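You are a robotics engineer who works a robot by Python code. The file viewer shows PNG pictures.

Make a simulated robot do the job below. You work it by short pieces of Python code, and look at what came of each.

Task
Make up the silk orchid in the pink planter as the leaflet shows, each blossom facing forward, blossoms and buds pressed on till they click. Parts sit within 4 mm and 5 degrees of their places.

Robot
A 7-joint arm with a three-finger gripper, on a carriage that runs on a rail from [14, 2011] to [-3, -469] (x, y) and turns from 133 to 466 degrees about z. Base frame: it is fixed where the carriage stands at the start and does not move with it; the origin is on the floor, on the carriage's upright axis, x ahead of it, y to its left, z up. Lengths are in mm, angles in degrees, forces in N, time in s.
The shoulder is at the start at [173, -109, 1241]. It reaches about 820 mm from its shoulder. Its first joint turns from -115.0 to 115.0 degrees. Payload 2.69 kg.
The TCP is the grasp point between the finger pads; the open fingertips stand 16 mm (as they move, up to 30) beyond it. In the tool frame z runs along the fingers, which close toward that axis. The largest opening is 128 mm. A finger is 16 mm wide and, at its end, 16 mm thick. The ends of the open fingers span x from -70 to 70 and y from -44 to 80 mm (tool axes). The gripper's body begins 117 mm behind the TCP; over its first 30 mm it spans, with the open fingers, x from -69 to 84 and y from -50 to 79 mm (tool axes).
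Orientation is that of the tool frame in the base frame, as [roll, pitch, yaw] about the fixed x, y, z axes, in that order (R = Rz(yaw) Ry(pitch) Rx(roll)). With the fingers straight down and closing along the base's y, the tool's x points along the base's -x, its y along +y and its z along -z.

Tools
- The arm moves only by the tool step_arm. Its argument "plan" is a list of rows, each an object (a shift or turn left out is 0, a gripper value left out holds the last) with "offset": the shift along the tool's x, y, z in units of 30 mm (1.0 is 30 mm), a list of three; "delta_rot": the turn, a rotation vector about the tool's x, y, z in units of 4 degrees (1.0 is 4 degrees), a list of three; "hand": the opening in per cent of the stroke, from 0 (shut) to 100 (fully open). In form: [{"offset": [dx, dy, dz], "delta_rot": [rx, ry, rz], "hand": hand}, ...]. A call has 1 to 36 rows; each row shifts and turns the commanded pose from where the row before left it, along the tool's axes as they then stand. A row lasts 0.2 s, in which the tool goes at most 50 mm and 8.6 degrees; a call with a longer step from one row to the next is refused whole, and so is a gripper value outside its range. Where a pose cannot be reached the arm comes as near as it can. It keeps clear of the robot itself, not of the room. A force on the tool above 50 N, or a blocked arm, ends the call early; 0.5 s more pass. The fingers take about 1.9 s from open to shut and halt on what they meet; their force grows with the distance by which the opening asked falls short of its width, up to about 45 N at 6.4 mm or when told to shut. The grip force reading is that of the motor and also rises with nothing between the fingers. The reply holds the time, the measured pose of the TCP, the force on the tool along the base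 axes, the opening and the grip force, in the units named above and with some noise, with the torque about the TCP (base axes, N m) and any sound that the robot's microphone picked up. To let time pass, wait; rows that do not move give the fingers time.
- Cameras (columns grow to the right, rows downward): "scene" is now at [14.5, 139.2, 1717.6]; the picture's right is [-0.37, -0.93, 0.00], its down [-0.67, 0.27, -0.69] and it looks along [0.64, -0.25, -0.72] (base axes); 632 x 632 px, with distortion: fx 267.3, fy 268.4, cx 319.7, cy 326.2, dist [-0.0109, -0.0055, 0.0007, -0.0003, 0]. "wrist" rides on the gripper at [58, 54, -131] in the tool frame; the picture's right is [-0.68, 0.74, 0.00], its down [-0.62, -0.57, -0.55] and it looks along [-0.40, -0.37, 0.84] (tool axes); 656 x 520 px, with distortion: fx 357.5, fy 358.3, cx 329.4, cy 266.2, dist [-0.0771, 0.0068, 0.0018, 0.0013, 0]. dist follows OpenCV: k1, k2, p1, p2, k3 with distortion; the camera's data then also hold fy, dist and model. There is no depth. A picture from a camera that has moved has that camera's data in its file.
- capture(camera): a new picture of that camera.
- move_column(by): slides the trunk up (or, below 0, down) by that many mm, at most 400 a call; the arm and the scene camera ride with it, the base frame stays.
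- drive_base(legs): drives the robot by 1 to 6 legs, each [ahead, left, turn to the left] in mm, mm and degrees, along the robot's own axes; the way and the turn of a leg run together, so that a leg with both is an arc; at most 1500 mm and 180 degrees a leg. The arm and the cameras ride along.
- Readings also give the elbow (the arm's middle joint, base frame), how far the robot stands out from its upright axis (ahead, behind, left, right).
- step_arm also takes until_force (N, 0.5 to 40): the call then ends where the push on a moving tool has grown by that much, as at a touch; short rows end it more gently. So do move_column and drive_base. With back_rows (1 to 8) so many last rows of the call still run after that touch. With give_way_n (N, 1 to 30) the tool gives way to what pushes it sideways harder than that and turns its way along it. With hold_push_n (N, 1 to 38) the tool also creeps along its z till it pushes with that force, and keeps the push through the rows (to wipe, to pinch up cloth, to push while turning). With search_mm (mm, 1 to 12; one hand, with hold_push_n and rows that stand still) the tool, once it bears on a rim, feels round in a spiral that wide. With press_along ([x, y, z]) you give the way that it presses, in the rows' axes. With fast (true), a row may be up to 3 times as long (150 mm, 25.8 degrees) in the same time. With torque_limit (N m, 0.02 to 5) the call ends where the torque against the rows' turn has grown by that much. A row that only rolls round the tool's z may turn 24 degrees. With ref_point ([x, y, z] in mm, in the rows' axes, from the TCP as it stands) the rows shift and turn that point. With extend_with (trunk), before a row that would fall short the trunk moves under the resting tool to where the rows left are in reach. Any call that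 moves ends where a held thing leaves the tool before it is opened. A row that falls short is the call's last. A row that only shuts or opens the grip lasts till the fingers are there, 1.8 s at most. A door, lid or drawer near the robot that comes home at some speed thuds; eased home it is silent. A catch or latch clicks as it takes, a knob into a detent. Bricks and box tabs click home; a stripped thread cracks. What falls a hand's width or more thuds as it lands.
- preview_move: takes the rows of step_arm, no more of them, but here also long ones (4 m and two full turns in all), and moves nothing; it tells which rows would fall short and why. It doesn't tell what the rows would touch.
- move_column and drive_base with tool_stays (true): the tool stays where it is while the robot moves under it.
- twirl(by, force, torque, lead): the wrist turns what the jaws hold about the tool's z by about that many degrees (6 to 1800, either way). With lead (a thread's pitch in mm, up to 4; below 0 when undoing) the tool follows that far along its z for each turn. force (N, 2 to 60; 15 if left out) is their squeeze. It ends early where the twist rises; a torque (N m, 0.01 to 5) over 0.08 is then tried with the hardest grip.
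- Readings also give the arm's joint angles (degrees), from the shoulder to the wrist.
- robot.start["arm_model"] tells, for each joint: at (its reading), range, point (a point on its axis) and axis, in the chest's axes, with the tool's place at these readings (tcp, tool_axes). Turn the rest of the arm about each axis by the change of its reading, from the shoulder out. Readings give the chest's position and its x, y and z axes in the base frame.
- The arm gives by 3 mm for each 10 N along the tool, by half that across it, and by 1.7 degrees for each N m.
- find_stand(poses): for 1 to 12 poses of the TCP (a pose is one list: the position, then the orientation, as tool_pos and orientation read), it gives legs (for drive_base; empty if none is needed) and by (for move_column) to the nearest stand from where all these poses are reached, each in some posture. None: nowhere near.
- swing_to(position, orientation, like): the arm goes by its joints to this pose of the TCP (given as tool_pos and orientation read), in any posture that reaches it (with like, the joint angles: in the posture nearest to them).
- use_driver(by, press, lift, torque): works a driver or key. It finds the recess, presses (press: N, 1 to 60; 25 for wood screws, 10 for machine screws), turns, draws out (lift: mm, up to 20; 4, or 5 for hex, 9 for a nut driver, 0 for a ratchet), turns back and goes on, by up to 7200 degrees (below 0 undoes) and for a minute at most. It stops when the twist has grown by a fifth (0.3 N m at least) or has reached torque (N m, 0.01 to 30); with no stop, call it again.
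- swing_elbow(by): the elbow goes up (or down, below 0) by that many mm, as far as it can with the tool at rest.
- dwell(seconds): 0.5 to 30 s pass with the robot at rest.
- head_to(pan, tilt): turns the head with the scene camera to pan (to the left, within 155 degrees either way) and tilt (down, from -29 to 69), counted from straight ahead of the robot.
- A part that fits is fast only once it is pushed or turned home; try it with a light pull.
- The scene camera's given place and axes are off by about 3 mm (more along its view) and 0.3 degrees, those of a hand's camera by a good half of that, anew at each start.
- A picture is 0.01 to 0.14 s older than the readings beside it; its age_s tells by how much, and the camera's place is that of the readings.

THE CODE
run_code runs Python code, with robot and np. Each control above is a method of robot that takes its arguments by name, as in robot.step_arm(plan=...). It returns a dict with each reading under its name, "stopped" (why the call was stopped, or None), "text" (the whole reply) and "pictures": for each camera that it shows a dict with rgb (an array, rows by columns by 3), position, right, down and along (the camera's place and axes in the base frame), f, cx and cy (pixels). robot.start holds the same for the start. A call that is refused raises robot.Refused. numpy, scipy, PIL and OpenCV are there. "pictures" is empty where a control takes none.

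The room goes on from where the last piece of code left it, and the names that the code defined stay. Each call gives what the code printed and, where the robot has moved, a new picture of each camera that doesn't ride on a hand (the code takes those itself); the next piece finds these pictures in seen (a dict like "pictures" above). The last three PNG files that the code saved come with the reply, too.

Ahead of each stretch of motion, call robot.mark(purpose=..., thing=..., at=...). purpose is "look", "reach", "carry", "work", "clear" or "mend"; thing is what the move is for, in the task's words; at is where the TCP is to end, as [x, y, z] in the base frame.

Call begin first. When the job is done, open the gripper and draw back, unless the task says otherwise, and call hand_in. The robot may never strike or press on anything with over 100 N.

Request:
begin()

```text
The code runs in /workdir/runs/start0.
time_s: 0.0
tool_pos: [345.6, -468.3, 1155.2]
orientation: [180.0, 0.0, -180.0]
force: [-0.2, -0.1, 0.1]
ft_torque: [-0.02, 0.02, 0.0]
finger_gap: 127.9
gripper_force: 0.1
joint angles: [43.9, 20.2, 29.1, 84.0, -22.4, 79.1, -86.5]
elbow: [248.0, -261.4, 1493.8]
trunk travel left (down, up): [-878.0, 112.0]
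robot x, y, heading: [0.1, 3.3, -0.4]
stands out: [428.0, 219.0, 2222.0, 680.0]
chest position: [-0.3, 0.8, 1261.3]
chest axes: [[1.0, 0.0, 0.0], [0.0, 1.0, 0.0], [0.0, 0.0, 1.0]]
head pan, tilt: [-21.6, 46.4]
at 0 s; pictures: scene
```

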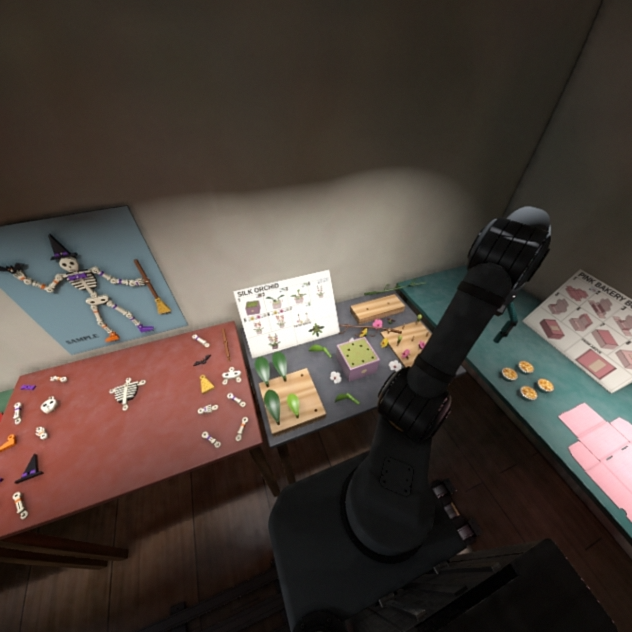

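```python
import numpy as np, cv2, json
from PIL import Image
s=robot.start
for k,v in s.items():
    if k not in('pictures',): print(k, v)
for k,v in s['pictures'].items():
    print(k,{a:(b if a!='rgb' else b.shape) for a,b in v.items()})
im=s['pictures']['scene']['rgb']
def crop(im,x0,y0,x1,y1,sc,name):
    c=Image.fromarray(im[y0:y1,x0:x1]).resize(((x1-x0)*sc,(y1-y0)*sc),Image.LANCZOS); c.save(name)
crop(im,220,250,460,450,5,'a.png')
w=robot.capture(camera='wrist')
print(w.keys())
print(w['text'])
Image.fromarray(w['pictures']['wrist']['rgb']).save('b.png')
print({a:(b if a!='rgb' else b.shape) for a,b in w['pictures']['wrist'].items()})
```

```text
stopped None
text time_s: 0.0
tool_pos: [345.6, -468.3, 1155.2]
orientation: [180.0, 0.0, -180.0]
force: [-0.2, -0.1, 0.1]
ft_torque: [-0.02, 0.02, 0.0]
finger_gap: 127.9
gripper_force: 0.1
joint angles: [43.9, 20.2, 29.1, 84.0, -22.4, 79.1, -86.5]
elbow: [248.0, -261.4, 1493.8]
trunk travel left (down, up): [-878.0, 112.0]
robot x, y, heading: [0.1, 3.3, -0.4]
stands out: [428.0, 219.0, 2222.0, 680.0]
chest position: [-0.3, 0.8, 1261.3]
chest axes: [[1.0, 0.0, 0.0], [0.0, 1.0, 0.0], [0.0, 0.0, 1.0]]
head pan, tilt: [-21.6, 46.4]
time_s 0.0
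tool_pos [345.6, -468.3, 1155.2]
orientation [180.0, 0.0, -180.0]
force [-0.2, -0.1, 0.1]
ft_torque [-0.02, 0.02, 0.0]
finger_gap 127.9
gripper_force 0.1
joint angles [43.9, 20.2, 29.1, 84.0, -22.4, 79.1, -86.5]
elbow [248.0, -261.4, 1493.8]
trunk travel left (down, up) [-878.0, 112.0]
robot x, y, heading [0.1, 3.3, -0.4]
stands out [428.0, 219.0, 2222.0, 680.0]
chest position [-0.3, 0.8, 1261.3]
chest axes [[1.0, 0.0, 0.0], [0.0, 1.0, 0.0], [0.0, 0.0, 1.0]]
head pan, tilt [-21.6, 46.4]
arm_model {'at': [43.86, 20.25, 29.12, 83.98, -22.43, 79.07, -86.53], 'range': [[-112.0, 112.0], [-135.0, 135.0], [-18.0, 155.0], [2.0, 147.0], [-164.0, 164.0], [-164.0, 164.0], [-172.0, 172.0]], 'point': [[60.0, 0.0, -100.0], [173.2, -108.8, -20.0], [173.2, -108.8, 0.0], [247.6, -262.1, 233.8], [283.6, -336.2, 236.9], [347.3, -467.4, 174.7], [347.3, -467.4, 104.7]], 'axis': [[0.0, 0.0, -1.0], [0.0, 0.0, -1.0], [0.8996, 0.4368, 0.0], [0.8996, 0.4368, 0.0], [0.4017, -0.8275, -0.3923], [0.8644, 0.0523, -0.5001], [0.0001, 0.0, -1.0]], 'slides': [False, False, False, False, False, False, False], 'tcp': [347.3, -467.4, -105.3], 'tool_axes': [[-1.0, 0.0, -0.0001], [0.0, 1.0, 0.0], [0.0001, 0.0, -1.0]]}
scene {'position': array([  14.5,  139.2, 1717.6]), 'right': array([-0.3683, -0.9297,  0.    ]), 'down': array([-0.6732,  0.2667, -0.6897]), 'along': array([ 0.6412, -0.254 , -0.7241]), 'f': 267.3, 'cx': 319.7, 'cy': 326.2, 'fy': 268.4, 'dist': array([-0.0109, -0.0055,  0.0007, -0.0003,  0.    ]), 'model': 'radial', 'age_s': 0.026, 'rgb': (632, 632, 3)}
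wrist {'position': array([ 288.6, -412.5, 1287.9]), 'right': array([ 0.6773,  0.7357, -0.0008]), 'down': array([ 0.6158, -0.5662,  0.5479]), 'along': array([ 0.4026, -0.3716, -0.8365]), 'f': 357.5, 'cx': 329.4, 'cy': 266.2, 'fy': 358.3, 'dist': array([-0.0771,  0.0068,  0.0018,  0.0013,  0.    ]), 'model': 'radial', 'age_s': 0.036, 'rgb': (520, 656, 3)}
dict_keys(['stopped', 'text', 'taken', 'pictures'])
taken
{'position': array([ 288.6, -412.5, 1287.9]), 'right': array([ 0.6773,  0.7357, -0.0008]), 'down': array([ 0.6158, -0.5662,  0.5479]), 'along': array([ 0.4026, -0.3716, -0.8365]), 'f': 357.5, 'cx': 329.4, 'cy': 266.2, 'fy': 358.3, 'dist': array([-0.0771,  0.0068,  0.0018,  0.0013,  0.    ]), 'model': 'radial', 'age_s': 0.036, 'rgb': (520, 656, 3)}
at 0 s; pictures: a.png, b.png
```

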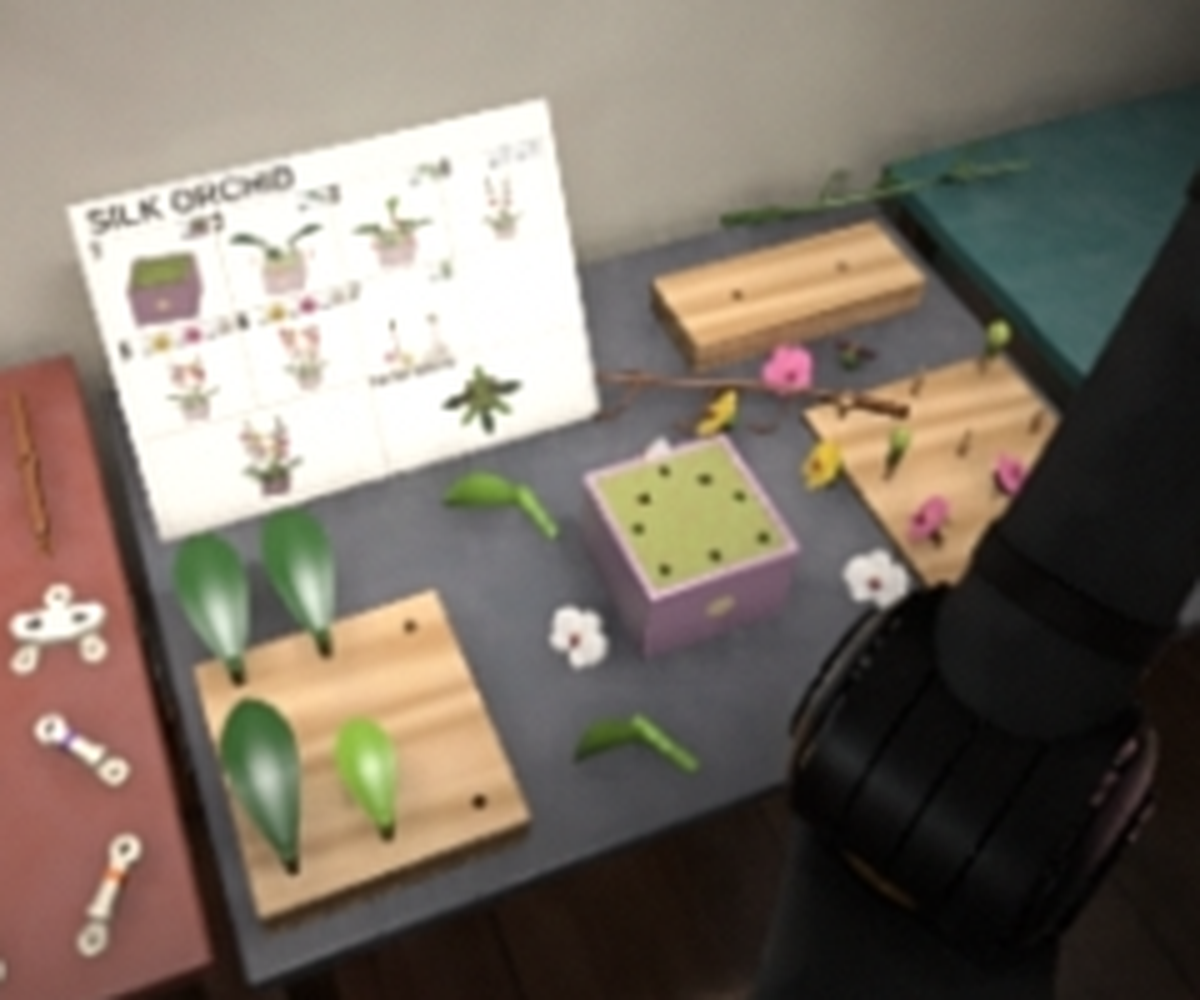

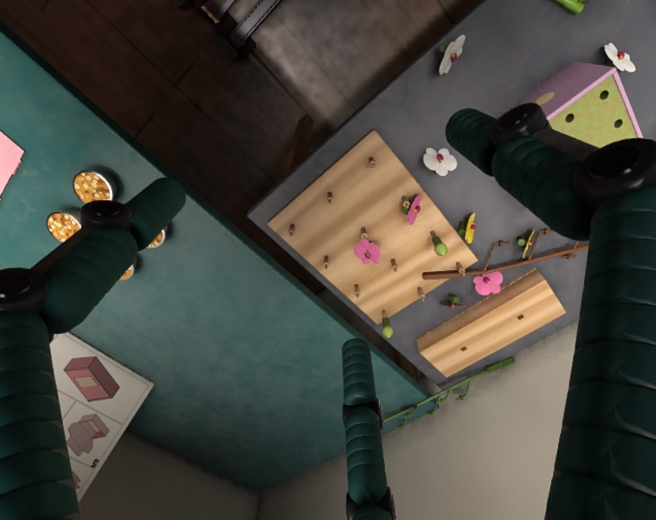

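```python
from scipy.spatial.transform import Rotation as Rot
np.set_printoptions(precision=2,suppress=True,linewidth=150)
def Kmat(p): return np.array([[p['f'],0,p['cx']],[0,p['fy'],p['cy']],[0,0,1.]])
def Rc(p):
    M=np.array([p['right'],p['down'],p['along']],float)
    u,_,vt=np.linalg.svd(M); return u@vt
def ray(p,uv):
    n=cv2.undistortPointsIter(np.array([[uv]],float),Kmat(p),np.array(p['dist'],float),None,None,(3,50,1e-9))[0,0]
    d=Rc(p).T@np.array([n[0],n[1],1.]); return np.array(p['position'],float),d/np.linalg.norm(d)
def proj(p,P):
    P=np.atleast_2d(np.array(P,float)); c=(P-np.array(p['position']))@Rc(p).T
    uv,_=cv2.projectPoints(c,np.zeros(3),np.zeros(3),Kmat(p),np.array(p['dist'],float)); return uv[:,0].squeeze()
def onz(p,uv,z):
    o,d=ray(p,uv); return o+d*(z-o[2])/d[2]
def tri(*obs):
    A=np.zeros((3,3));b=np.zeros(3);rs=[]
    for p,uv in obs:
        o,d=ray(p,uv);M=np.eye(3)-np.outer(d,d);A+=M;b+=M@o;rs.append((o,M))
    X=np.linalg.solve(A,b); return X,np.array([np.linalg.norm(M@(X-o)) for o,M in rs])
from PIL import ImageDraw
def zoom(p,x0,y0,x1,y1,sc,name,step=20,marks=None,gamma=1.0):
    im=p['rgb'] if isinstance(p,dict) else p
    x0,y0,x1,y1=[int(v) for v in(max(0,x0),max(0,y0),min(im.shape[1],x1),min(im.shape[0],y1))]
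    a=im[y0:y1,x0:x1]
    if gamma!=1: a=(255*(a/255.)**gamma).astype(np.uint8)
    c=Image.fromarray(a).resize((int((x1-x0)*sc),int((y1-y0)*sc)),Image.BICUBIC); d=ImageDraw.Draw(c)
    if step:
        for x in range((x0//step+1)*step,x1,step):
            X=(x-x0+.5)*sc; d.line([(X,0),(X,8)],fill=(0,255,255)); d.text((X+2,8),str(x),fill=(0,255,255))
            for y in range((y0//step+1)*step,y1,step):
                Y=(y-y0+.5)*sc; d.point([(X,Y),(X+1,Y),(X,Y+1),(X-1,Y),(X,Y-1)],fill=(0,255,255))
        for y in range((y0//step+1)*step,y1,step):
            Y=(y-y0+.5)*sc; d.line([(0,Y),(8,Y)],fill=(0,255,255)); d.text((10,Y-5),str(y),fill=(0,255,255))
    if marks is not None:
        for u,v in np.atleast_2d(marks):
            X=(u-x0+.5)*sc;Y=(v-y0+.5)*sc; d.ellipse([X-3,Y-3,X+3,Y+3],outline=(255,0,0))
    if name: c.save(name)
    return c
def cap(cam='wrist',n=4):
    ps=[robot.capture(camera=cam)['pictures'][cam] for i in range(n)]
    p=dict(ps[-1]); p['rgb']=np.mean([q['rgb'] for q in ps],0).round().astype(np.uint8)
    for k in('position','right','down','along'): p[k]=np.mean([q[k] for q in ps],0)
    return p
S0=cap('scene',8); W0=cap('wrist',8)
zoom(S0,230,260,450,450,6,'a.png',10)
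zoom(W0,240,0,656,440,3,'b.png',20)
zoom(S0,230,265,345,360,10,'c.png',0)
```

```text
at 0 s; pictures: a.png, b.png, c.png
```

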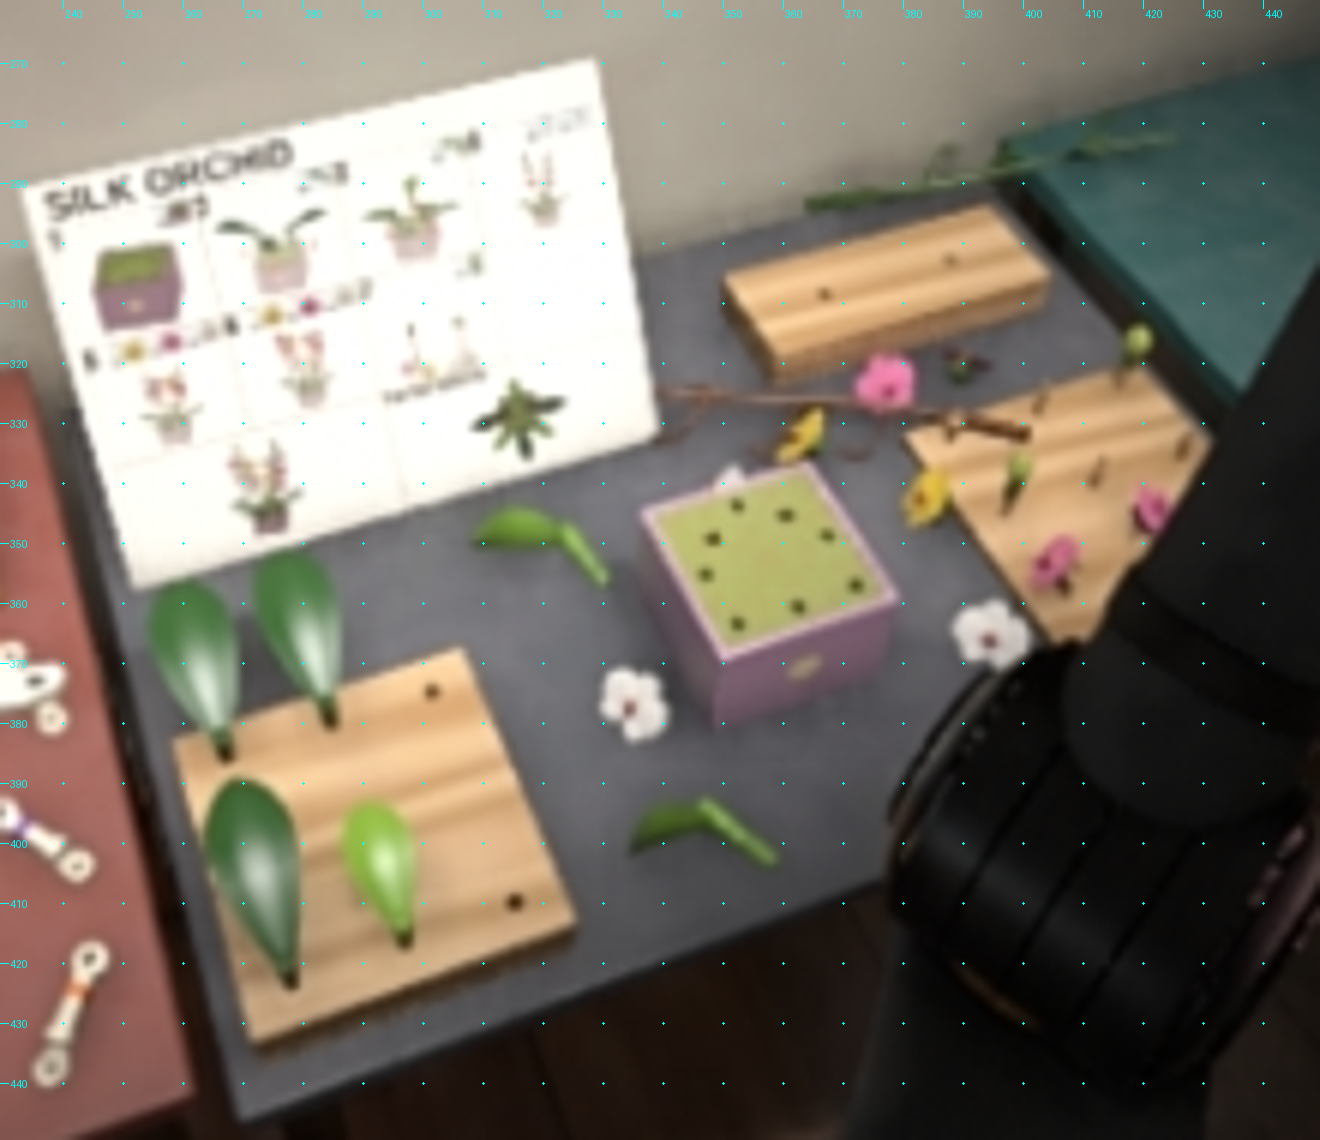

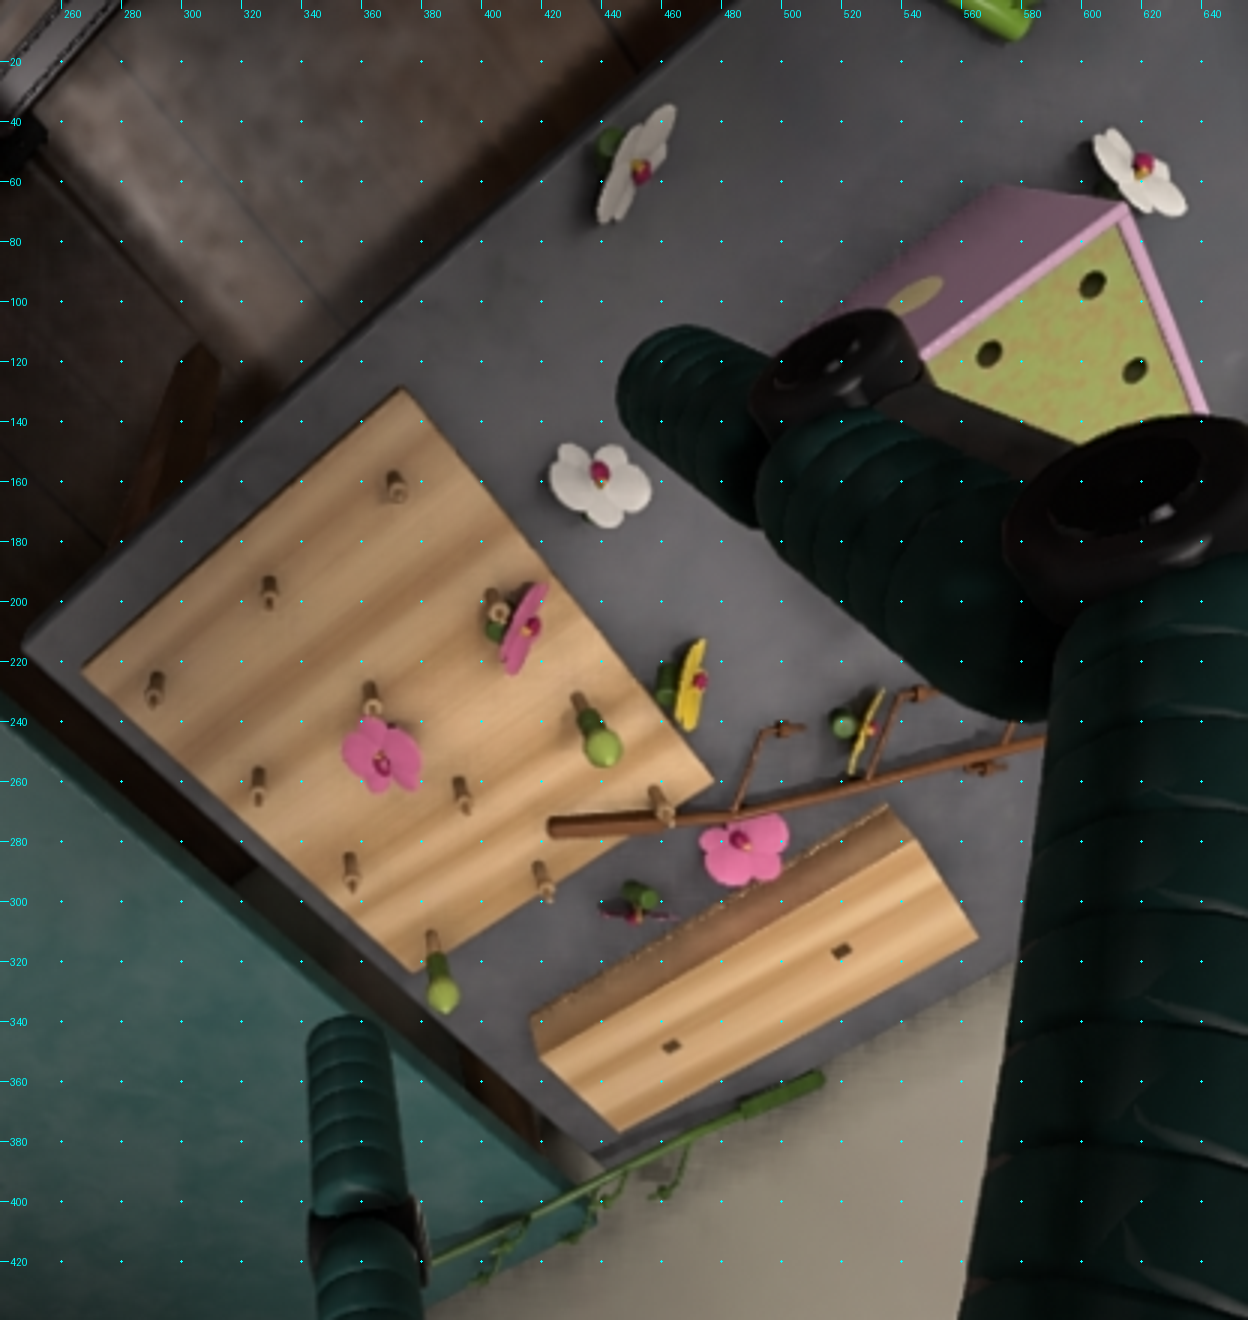

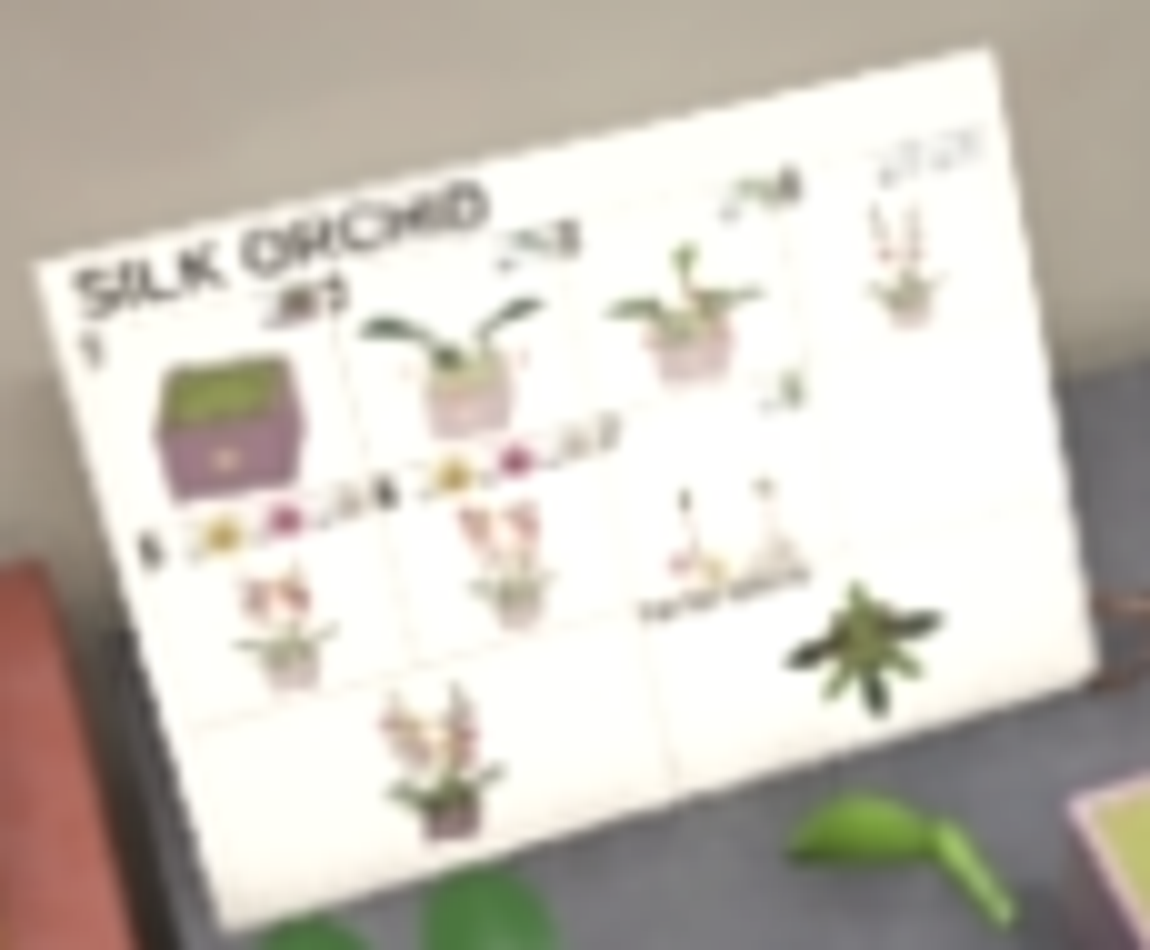

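```python
def s_(x,y): return (S0,(230+x/6-.5,260+y/6-.5))
def w_(x,y): return (W0,(240+x/3-.5,y/3-.5))
pairs={'planter FL top':((724,657),(1124,205)),'hole FL':((738,624),(1092,284)),'hole F':((798,607),(989,353)),'hole L':((706,574),(1134,370)),
'block h1':((825,293),(842,951)),'block h2':((951,260),(671,1046)),'block c1':((724,274),(978,937)),'block c2':((988,204),(620,1132)),'block c3':((1050,272),(540,1058)),'block c4':((775,348),(916,840)),
'board BL':((905,433),(714,780)),'board BR':((1140,366),(414,972)),
'brown foot':((1029,434),(550,828)),'green foot':((806,206),(823,1079)),'bud1':((1139,338),(444,995)),'bud2':((1020,466),(604,748)),
'white1':((990,640),(600,473)),'white2':((630,707),(1144,165)),'pink':((888,390),(742,840)),'yel1':((920,498),(700,681)),'leaf foot':((775,862),(1020,35)),'mag1':((1045,564),(532,626)),'mag2':((1140,512),(382,765))}
for k,(a,b) in pairs.items():
    print(k,*tri(s_(*a),w_(*b)))
```

```text
planter FL top [ 519.5  -188.47  855.83] [2.73 2.73]
hole FL [ 539.98 -208.9   854.21] [3.05 3.05]
hole F [ 538.02 -252.3   853.37] [3.14 3.14]
hole L [ 584.73 -207.18  853.38] [3.43 3.43]
block h1 [ 846.91 -446.9   801.5 ] [4.81 4.81]
block h2 [ 845.53 -568.54  800.38] [4.45 4.45]
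block c1 [ 898.2  -377.73  801.56] [5.73 5.73]
block c2 [ 901.39 -641.56  796.35] [5.16 5.16]
block c3 [ 801.77 -640.55  796.8 ] [6.4 6.4]
block c4 [ 800.31 -376.24  802.52] [6.76 6.76]
board BL [ 702.09 -444.64  776.32] [4.86 4.86]
board BR [ 692.48 -658.84  783.04] [3.45 3.45]
brown foot [ 661.46 -532.29  781.57] [4.66 4.66]
green foot [ 999.91 -515.97  758.93] [3.23 3.23]
bud1 [ 681.96 -634.53  831.28] [4.76 4.76]
bud2 [ 602.4 -472.5  832. ] [4.14 4.14]
white1 [ 503.56 -395.26  786.36] [3.5 3.5]
white2 [ 547.68 -138.2   785.04] [3.24 3.24]
pink [ 745.9  -453.22  780.86] [3.99 3.99]
yel1 [ 635.63 -417.63  782.99] [4.26 4.26]
leaf foot [ 434.12 -174.45  796.63] [23.8 23.8]
mag1 [ 542.61 -464.73  793.06] [3.18 3.18]
mag2 [ 574.59 -582.97  760.33] [5.38 5.38]
at 0 s; pictures: none, as the robot has not moved
```

```python
zt=762
for k,xy in {'leaflet BL':(135,590),'leaflet BR':(660,435),'table FL':(243,1120),'table BL':(65,440),'table back':(640,255),'table BR':(985,190),'leafboard FL':(252,1045),'lb FR':(575,920),'lb BR':(463,648),'lb BL':(173,742),'leaf5 foot':(605,583),'leaf5 tip':(473,541),'leaf6 foot':(775,862),'leaf6 tip':(632,850),'green tip':(1175,137),'green foot':(806,206),'brown tip':(660,393)}.items():
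    print(k,onz(*s_(*xy),zt))
for k,xy in {'table FR':(22,643),'table BR':(600,1165),'table back':(1010,965),'green foot':(823,1079),'green mid':(435,1260),'white3':(640,172),'mag3':(636,915),'yel2':(868,728)}.items():
    print(k,onz(*w_(*xy),zt))
BL=onz(*s_(135,590),zt);BR=onz(*s_(660,435),zt)
ex=(BR-BL)/np.linalg.norm(BR-BL);print(np.linalg.norm(BR-BL))
for B,xy in((BL,(15,182)),(BR,(595,57))):
    o,d=ray(*s_(*xy)); t=(B-o)@ex/(d@ex); print(o+t*d)
o,d=ray(*s_(595,57)); print([o+t*d for t in (1100,1150,1200,1250)])
o,d=ray(*s_(15,182)); print([o+t*d for t in (1000,1050,1100,1150)])
```

```text
leaflet BL [791.87 154.63 762.  ]
leaflet BR [ 789.55 -270.87  762.  ]
table FL [392.31 174.88 762.  ]
table BL [960.97 176.35 762.  ]
table back [ 995.14 -344.97  762.  ]
table BR [ 959.95 -684.7   762.  ]
leafboard FL [432.62 159.05 762.  ]
lb FR [434.37 -50.05 762.  ]
lb BR [653.99 -53.77 762.  ]
lb BL [654.33 156.96 762.  ]
leaf5 foot [ 669.69 -171.31  762.  ]
leaf5 tip [743.04 -93.69 762.  ]
leaf6 foot [ 423.16 -185.37  762.  ]
leaf6 tip [ 465.03 -102.8   762.  ]
green tip [ 961.76 -902.72  762.  ]
green foot [1001.06 -516.64  762.  ]
brown tip [ 832.16 -290.32  762.  ]
table FR [ 377.11 -675.93  762.  ]
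table BR [ 958.51 -685.65  762.  ]
table back [ 978.99 -366.52  762.  ]
green foot [ 990.72 -513.83  762.  ]
green mid [ 969.17 -853.43  762.  ]
white3 [ 410.24 -306.25  762.  ]
mag3 [ 763.27 -533.64  762.  ]
yel2 [ 737.32 -359.83  762.  ]
425.5052992289994
[ 859.37  154.26 1093.61]
[ 942.22 -271.7  1024.65]
[array([ 845.05, -228.66, 1097.23]), array([ 882.8 , -245.38, 1069.03]), array([ 920.56, -262.1 , 1040.83]), array([ 958.31, -278.83, 1012.63])]
[array([ 818.81,  153.54, 1123.56]), array([ 859.03,  154.26, 1093.86]), array([ 899.24,  154.98, 1064.16]), array([ 939.46,  155.69, 1034.46])]
at 0 s; pictures: none, as the robot has not moved
```

```python
from scipy.optimize import least_squares
from scipy.spatial.transform import Slerp
AM=s['arm_model']; q0=np.array(AM['at']); PTS=np.array(AM['point']); AX=np.array(AM['axis']); AX/=np.linalg.norm(AX,axis=1)[:,None]; RNG=np.array(AM['range'])
R0=np.array(AM['tool_axes']).T; u_,_,v_=np.linalg.svd(R0); R0=u_@v_; T0=np.array(AM['tcp'])
def rodr(a,t):
    K=np.array([[0,-a[2],a[1]],[a[2],0,-a[0]],[-a[1],a[0],0]]); return np.eye(3)+np.sin(t)*K+(1-np.cos(t))*K@K
def fk(q,chest=None,full=False):
    Rm=np.eye(3);t=np.zeros(3);js=[]
    for i in range(7):
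        js.append(Rm@PTS[i]+t)
        Ri=rodr(AX[i],np.radians(q[i]-q0[i])); ti=PTS[i]-Ri@PTS[i]
        t=Rm@ti+t; Rm=Rm@Ri
    p=Rm@T0+t; R=Rm@R0
    if chest is not None:
        cp,cR=chest; p=cR@p+cp; R=cR@R; js=[cR@j+cp for j in js]
    return (p,R,np.array(js)) if full else (p,R)
def unit(v): v=np.array(v,float); return v/np.linalg.norm(v)
def rpy2R(o): return Rot.from_euler('xyz',o,degrees=True).as_matrix()
def R2rpy(R): return Rot.from_matrix(R).as_euler('xyz',degrees=True)
def rv(R): return np.degrees(Rot.from_matrix(R).as_rotvec())
def RV(v): return Rot.from_rotvec(np.radians(v)).as_matrix()
def Rz(a): return RV([0,0,a])
last=dict(s)
def pose(): return np.array(last['tool_pos'],float),rpy2R(last['orientation'])
def chest(): return np.array(last['chest position'],float),np.array(last['chest axes'],float).T
def ik(p,R,q=None,ch=None,w=0.02):
    ch=ch or chest(); q=np.array(last['joint angles'] if q is None else q,float); q=np.clip(q,RNG[:,0]+.01,RNG[:,1]-.01)
    def f(x):
        a,b=fk(x,ch); return np.r_[a-p,3*rv(b@R.T),w*(x-q)]
    r=least_squares(f,q,bounds=(RNG[:,0],RNG[:,1])); return r.x,np.linalg.norm(r.fun[:6])
# camera in tool
p_,R_=pose(); CP=R_.T@(W0['position']-p_); CR=R_.T@Rc(W0).T   # columns right,down,along in tool axes
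print(CP,CR)
def cam_at(p,R):
    d=dict(W0); M=R@CR; d.update(position=p+R@CP,right=M[:,0],down=M[:,1],along=M[:,2]); return d
def tool_for_cam(c,target,down):
    a=unit(np.array(target,float)-c); dn=unit(np.array(down,float)-a*(a@down)); M=np.c_[np.cross(dn,a),dn,a]
    R=M@CR.T; return np.array(c,float)-R@CP,R
def rows_from(poses,hands=None,start=None):
    p,R=start or pose(); rows=[]
    for i,(pn,Rn) in enumerate(poses):
        r={'offset':[float(x) for x in R.T@(pn-p)/30],'delta_rot':[float(x) for x in rv(R.T@Rn)/4]}
        if hands is not None and hands[i] is not None: r['hand']=float(hands[i])
        rows.append(r); p,R=pn,Rn
    return rows
def path(wps,v=40,w=7,start=None,blend=0.35,ease=True,nmin=1):
    # smooth path through waypoints [(p,R)], corners rounded
    W=[start or pose()]+[(np.array(a,float),b) for a,b in wps]
    L=[max(np.linalg.norm(b[0]-a[0])/v,np.linalg.norm(rv(a[1].T@b[1]))/w,1e-3) for a,b in zip(W,W[1:])]
    T=np.r_[0,np.cumsum(L)]; sl=Slerp(T,Rot.from_matrix([x[1] for x in W])); P=np.array([x[0] for x in W])
    def at(t):
        t=min(max(t,0),T[-1]); return np.array([np.interp(t,T,P[:,k]) for k in range(3)]),sl(t).as_matrix()
    def sm(t):
        for i in range(1,len(W)-1):
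            b=blend*min(L[i-1],L[i])
            if b>0 and abs(t-T[i])<b:
                u=(t-T[i]+b)/(2*b); A=at(T[i]-b);B=W[i];C=at(T[i]+b)
                p=(1-u)**2*A[0]+2*u*(1-u)*B[0]+u*u*C[0]
                r=(1-u)**2*rv(B[1].T@A[1])+u*u*rv(B[1].T@C[1]); return p,B[1]@RV(r)
        return at(t)
    n=max(nmin,int(np.ceil(T[-1]+(1 if ease and T[-1]>1.5 else 0))))
    wt=np.ones(n)
    if ease and n>2: wt[0]=wt[-1]=.5
    ts=np.cumsum(wt)/wt.sum()*T[-1]
    return [sm(t) for t in ts]
def show(r):
    print('t',r.get('time_s'),'pos',r.get('tool_pos'),'ori',r.get('orientation'),'F',r.get('force'),'T',r.get('ft_torque'),'gap',r.get('finger_gap'),'gf',r.get('gripper_force'),'\n q',r.get('joint angles'),'chest',r.get('chest position'),'STOP' if r['stopped'] else '',r['stopped'] or '')
    known=('time_s','tool_pos','orientation','force','ft_torque','finger_gap','gripper_force','joint angles','elbow','trunk travel','robot x','stands out','chest','head pan')
    for l in r['text'].split('\n'):
        if not l.startswith(known) or 'mean' in l: print('  >>',l)
def upd(r,quiet=False):
    last.update({k:v for k,v in r.items() if k!='pictures'})
    if not quiet: show(r)
    return r
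def prev(poses):
    r=robot.preview_move(plan=rows_from(poses)); print('preview:',r['text']); return r
V1=tool_for_cam(np.array([490,-370,1130.]),[720,-460,770],np.array([1,-.4,0.5]))
V2=tool_for_cam(np.array([580,-160,1000.]),[835,-160,935],np.array([0,0,1.]))
V3=tool_for_cam(np.array([580,45,1000.]),[835,45,935],np.array([0,0,1.]))
for V in(V1,V2,V3):
    q,e=ik(*V); print(V[0],R2rpy(V[1]),V[1][:,2],q,e); print(fk(q,chest(),True)[2])
prev(path([V1,V2,V3]));
```

```text
[  57.    55.8 -132.7] [[-0.68 -0.62 -0.4 ]
 [ 0.74 -0.57 -0.37]
 [ 0.   -0.55  0.84]]
[ 566.03 -402.22  999.03] [-179.37    1.09 -159.06] [ 0.02 -0.   -1.  ] [ 32.59   8.2   61.07  60.1  -17.8   67.8  -80.69] 0.01093656336415431
[[  59.7     0.8  1161.3 ]
 [ 191.98  -83.78 1241.3 ]
 [ 191.98  -83.78 1261.3 ]
 [ 395.13 -259.05 1369.51]
 [ 457.24 -312.59 1361.02]
 [ 559.97 -401.21 1278.96]
 [ 561.49 -401.46 1208.98]]
[ 728.42 -162.34  955.96] [-148.22   29.82 -128.68] [ 0.68  0.   -0.74] [ -57.17   93.99   79.26   49.3    50.98   32.58 -135.91] 0.0794013074235117
[[  59.7     0.8  1161.3 ]
 [ 144.83  132.73 1241.3 ]
 [ 144.83  132.73 1261.3 ]
 [ 375.94  -40.26 1280.36]
 [ 440.19  -88.31 1261.39]
 [ 539.46 -162.61 1162.58]
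 [ 586.7  -162.54 1110.93]]
[728.42  42.66 955.96] [-148.22   29.82 -128.68] [ 0.68  0.   -0.74] [ -0.02  -7.32  56.85 115.53  19.05 -40.53 -33.79] 0.0591920336535677
[[  59.7     0.8  1161.3 ]
 [ 216.71    0.84 1241.3 ]
 [ 216.71    0.84 1261.3 ]
 [ 474.2    34.02 1388.96]
 [ 518.58   39.76 1319.71]
 [ 539.43   42.44 1162.56]
 [ 586.69   42.49 1110.92]]
preview: every row is in reach
at 0 s; pictures: scene
```

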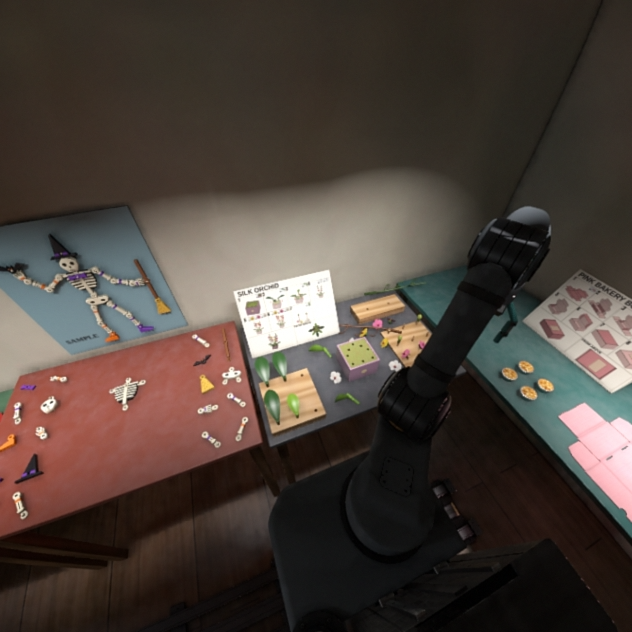

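```python
def go(wps,hand=None,hs=None,quiet=False,v=40,w=7,blend=.35,nmin=1,start=None,**kw):
    ps=path(wps,v=v,w=w,blend=blend,nmin=nmin,start=start)
    hands=hs(len(ps)) if hs else ([hand]*len(ps) if hand is not None else None)
    rows=rows_from(ps,hands,start=start)
    for i in range(0,len(rows),36):
        r=robot.step_arm(plan=rows[i:i+36],**kw); upd(r,quiet or (i+36<len(rows) and not r['stopped']))
        if r['stopped']: break
    print(' err',pose()[0]-np.array(wps[-1][0]),rv(pose()[1]@wps[-1][1].T))
    return r
def mark(pu,th,at): robot.mark(purpose=pu,thing=th,at=[float(x) for x in at])
mark('look','the leaflet and the parts',V1[0])
r=go([V1])
W1=cap()
zoom(W1,0,0,656,520,2,'a.png',20)
print(r['pictures'].keys())
```

```text
t 2.2 pos [571.2, -403.2, 997.9] ori [-179.4, 1.1, -159.2] F [-0.2, 1.4, -0.3] T [0.03, 0.04, -0.01] gap 127.9 gf 0.0 
 q [33.3, 6.9, 62.0, 58.4, -18.1, 68.7, -80.3] chest [-0.2, 0.6, 1261.3]  
  >> joints allow a turn about the tool's z of: [270.0, -90.0]
 err [ 5.17 -0.98 -1.13] [ 0.03  0.   -0.14]
dict_keys([])
at 2 s; pictures: scene, a.png
```

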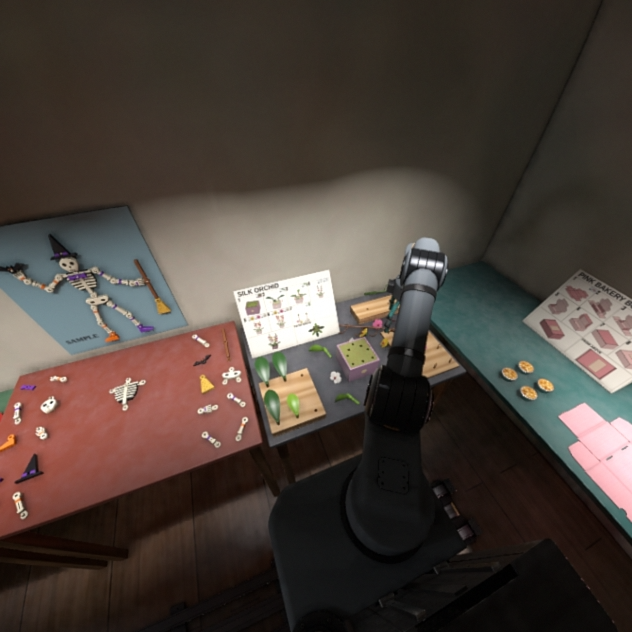

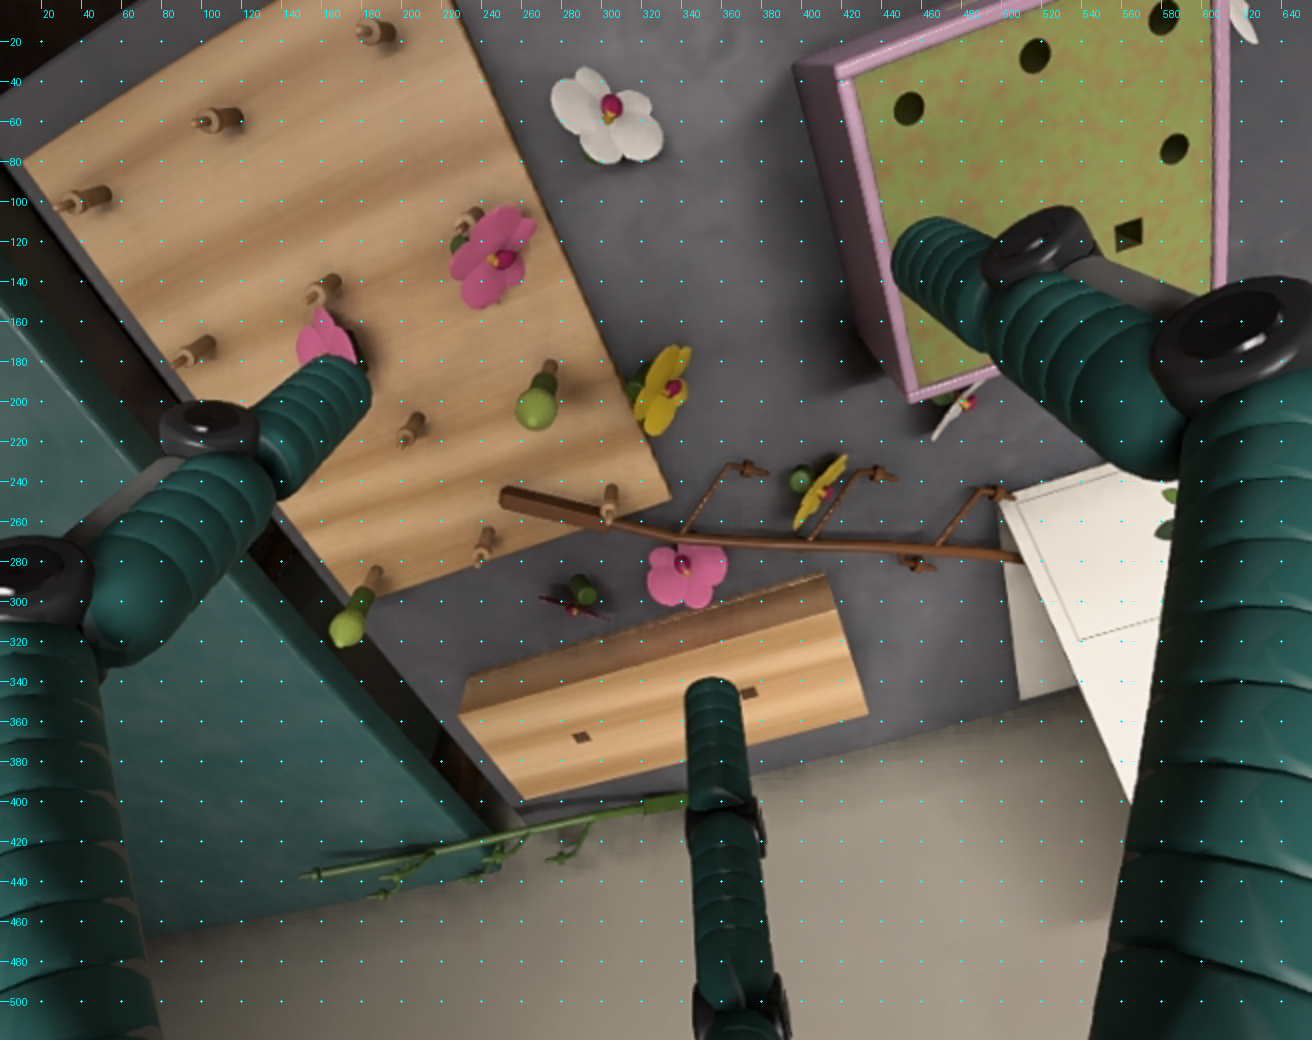

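```python
p_,R_=pose(); print(R_.T@(W1['position']-p_), rv(R_.T@Rc(W1).T@CR.T))
a,b=fk(last['joint angles'],chest()); print(a,R2rpy(b))
for i in range(4):
    c=robot.capture(camera='wrist')['pictures']['wrist']; print(c['position'],c['along'],c['age_s'])
print(last['text'])
ps=path([V1],start=(np.array(s['tool_pos']),rpy2R(s['orientation']))); print(len(ps))
```

```text
[  58.84   54.67 -129.53] [-0.08 -0.06 -0.1 ]
[ 570.67 -402.14  997.55] [-179.36    1.12 -159.15]
[ 494.  -372.6 1125.7] [ 0.53 -0.2  -0.82] 0.03
[ 494.  -372.6 1125.7] [ 0.53 -0.2  -0.82] 0.03
[ 494.  -372.6 1125.7] [ 0.53 -0.2  -0.82] 0.03
[ 494.  -372.6 1125.7] [ 0.53 -0.2  -0.82] 0.03
time_s: 2.2
tool_pos: [571.2, -403.2, 997.9]
orientation: [-179.4, 1.1, -159.2]
force: [-0.2, 1.4, -0.3]
ft_torque: [0.03, 0.04, -0.01]
finger_gap: 127.9
gripper_force: 0.0
joint angles: [33.3, 6.9, 62.0, 58.4, -18.1, 68.7, -80.3]
elbow: [398.1, -261.8, 1365.6]
joints allow a turn about the tool's z of: [270.0, -90.0]
trunk travel left (down, up): [-878.0, 112.0]
robot x, y, heading: [0.1, 3.3, -0.4]
stands out: [657.0, 218.0, 2222.0, 680.0]
chest position: [-0.2, 0.6, 1261.3]
chest axes: [[1.0, 0.0, 0.0], [0.0, 1.0, 0.0001], [0.0, -0.0001, 1.0]]
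head pan, tilt: [-21.6, 46.4]
8
at 2 s; pictures: none, as the robot has not moved
```

```python
CP=np.array([58,54,-131.])
def cpose(p=None):
    p=p or robot.capture(camera='wrist')['pictures']['wrist']
    R=Rc(p).T@CR.T; return np.array(p['position'])-R@CP,R
print(cpose(W0)[0],cpose(W1)[0])
mark('look','the leaflet',V2[0])
st=cpose()
r=go([V2],start=st)
W2=cap(n=6); print(cpose(W2)[0]-V2[0],rv(cpose(W2)[1]@V2[1].T))
Image.fromarray(W2['rgb'][::-1,::-1]).resize((1312,1040),Image.LANCZOS).save('a.png')
```

```text
[ 346.6 -466.5 1156.9] [ 570.33 -402.53  996.4 ]
t 5.3 pos [726.8, -162.7, 958.6] ori [-148.0, 29.9, -128.3] F [0.4, 0.0, 0.9] T [-0.02, -0.02, 0.02] gap 127.9 gf 0.1 
 q [86.7, -85.9, 72.8, 64.6, 92.3, 0.8, -136.1] chest [-0.5, 0.7, 1261.4]  
  >> joints allow a turn about the tool's z of: [360.0, -290.0]
 err [-1.62 -0.36  2.64] [-0.06 -0.2   0.27]
[-2.11 -0.55  4.21] [-0.   -0.27  0.25]
at 5 s; pictures: scene, a.png
```

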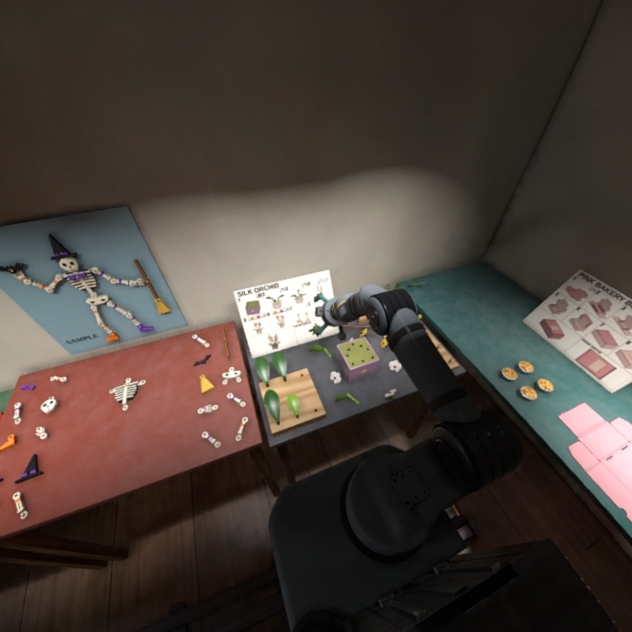

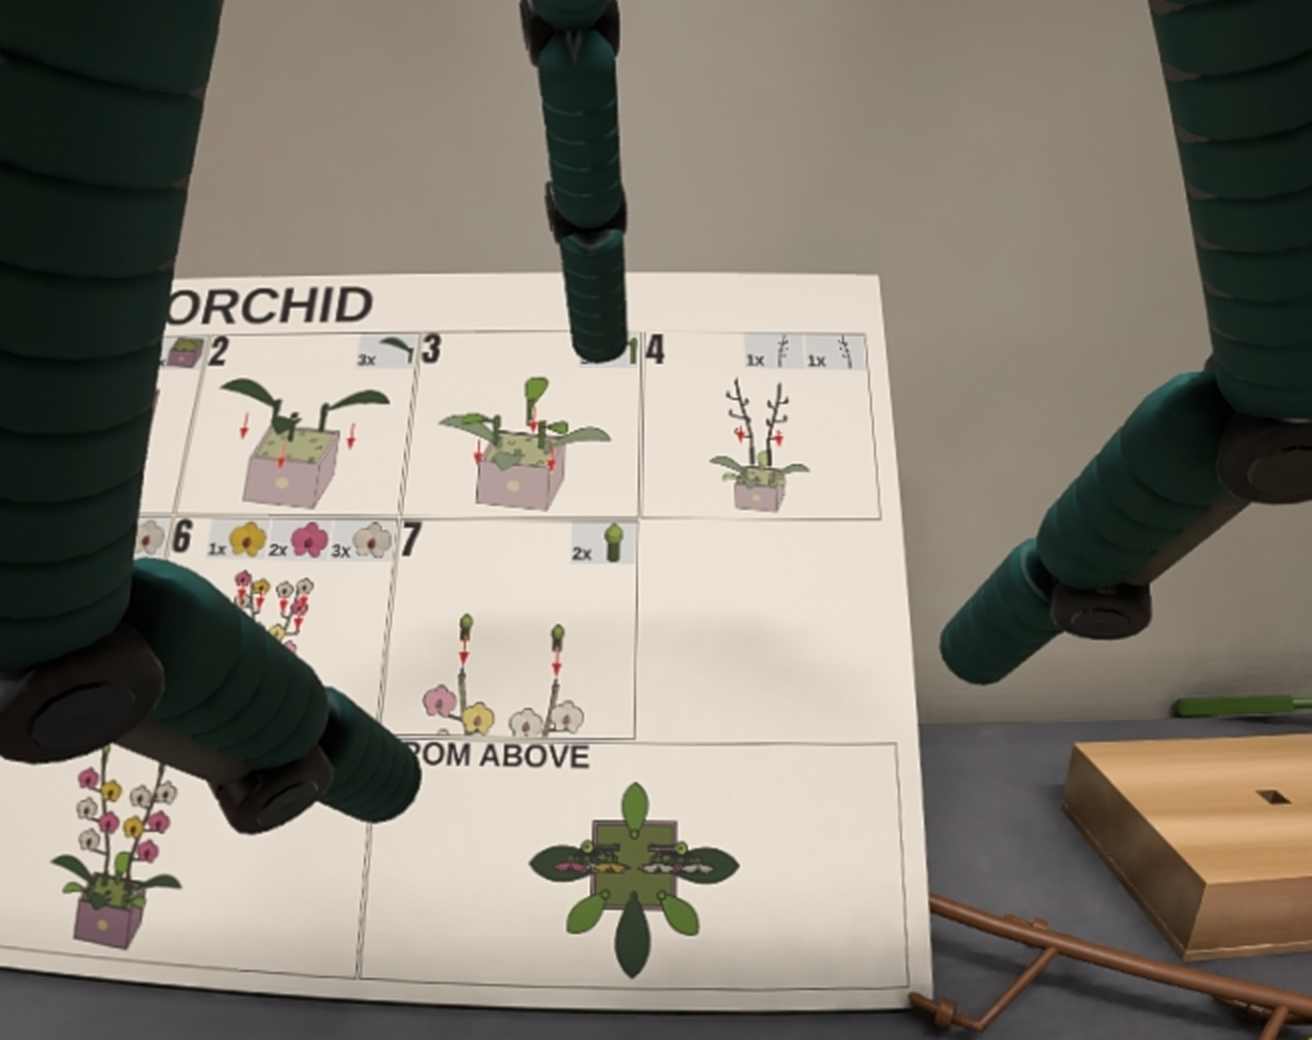

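```python
W2=cap(n=16)
f=W2['rgb'][::-1,::-1]
zoom(f,250,375,385,500,9,'a.png',0)
zoom(f,10,360,110,490,9,'b.png',0)
zoom(f,80,160,450,265,4,'c.png',0)
```

```text
at 5 s; pictures: a.png, b.png, c.png
```

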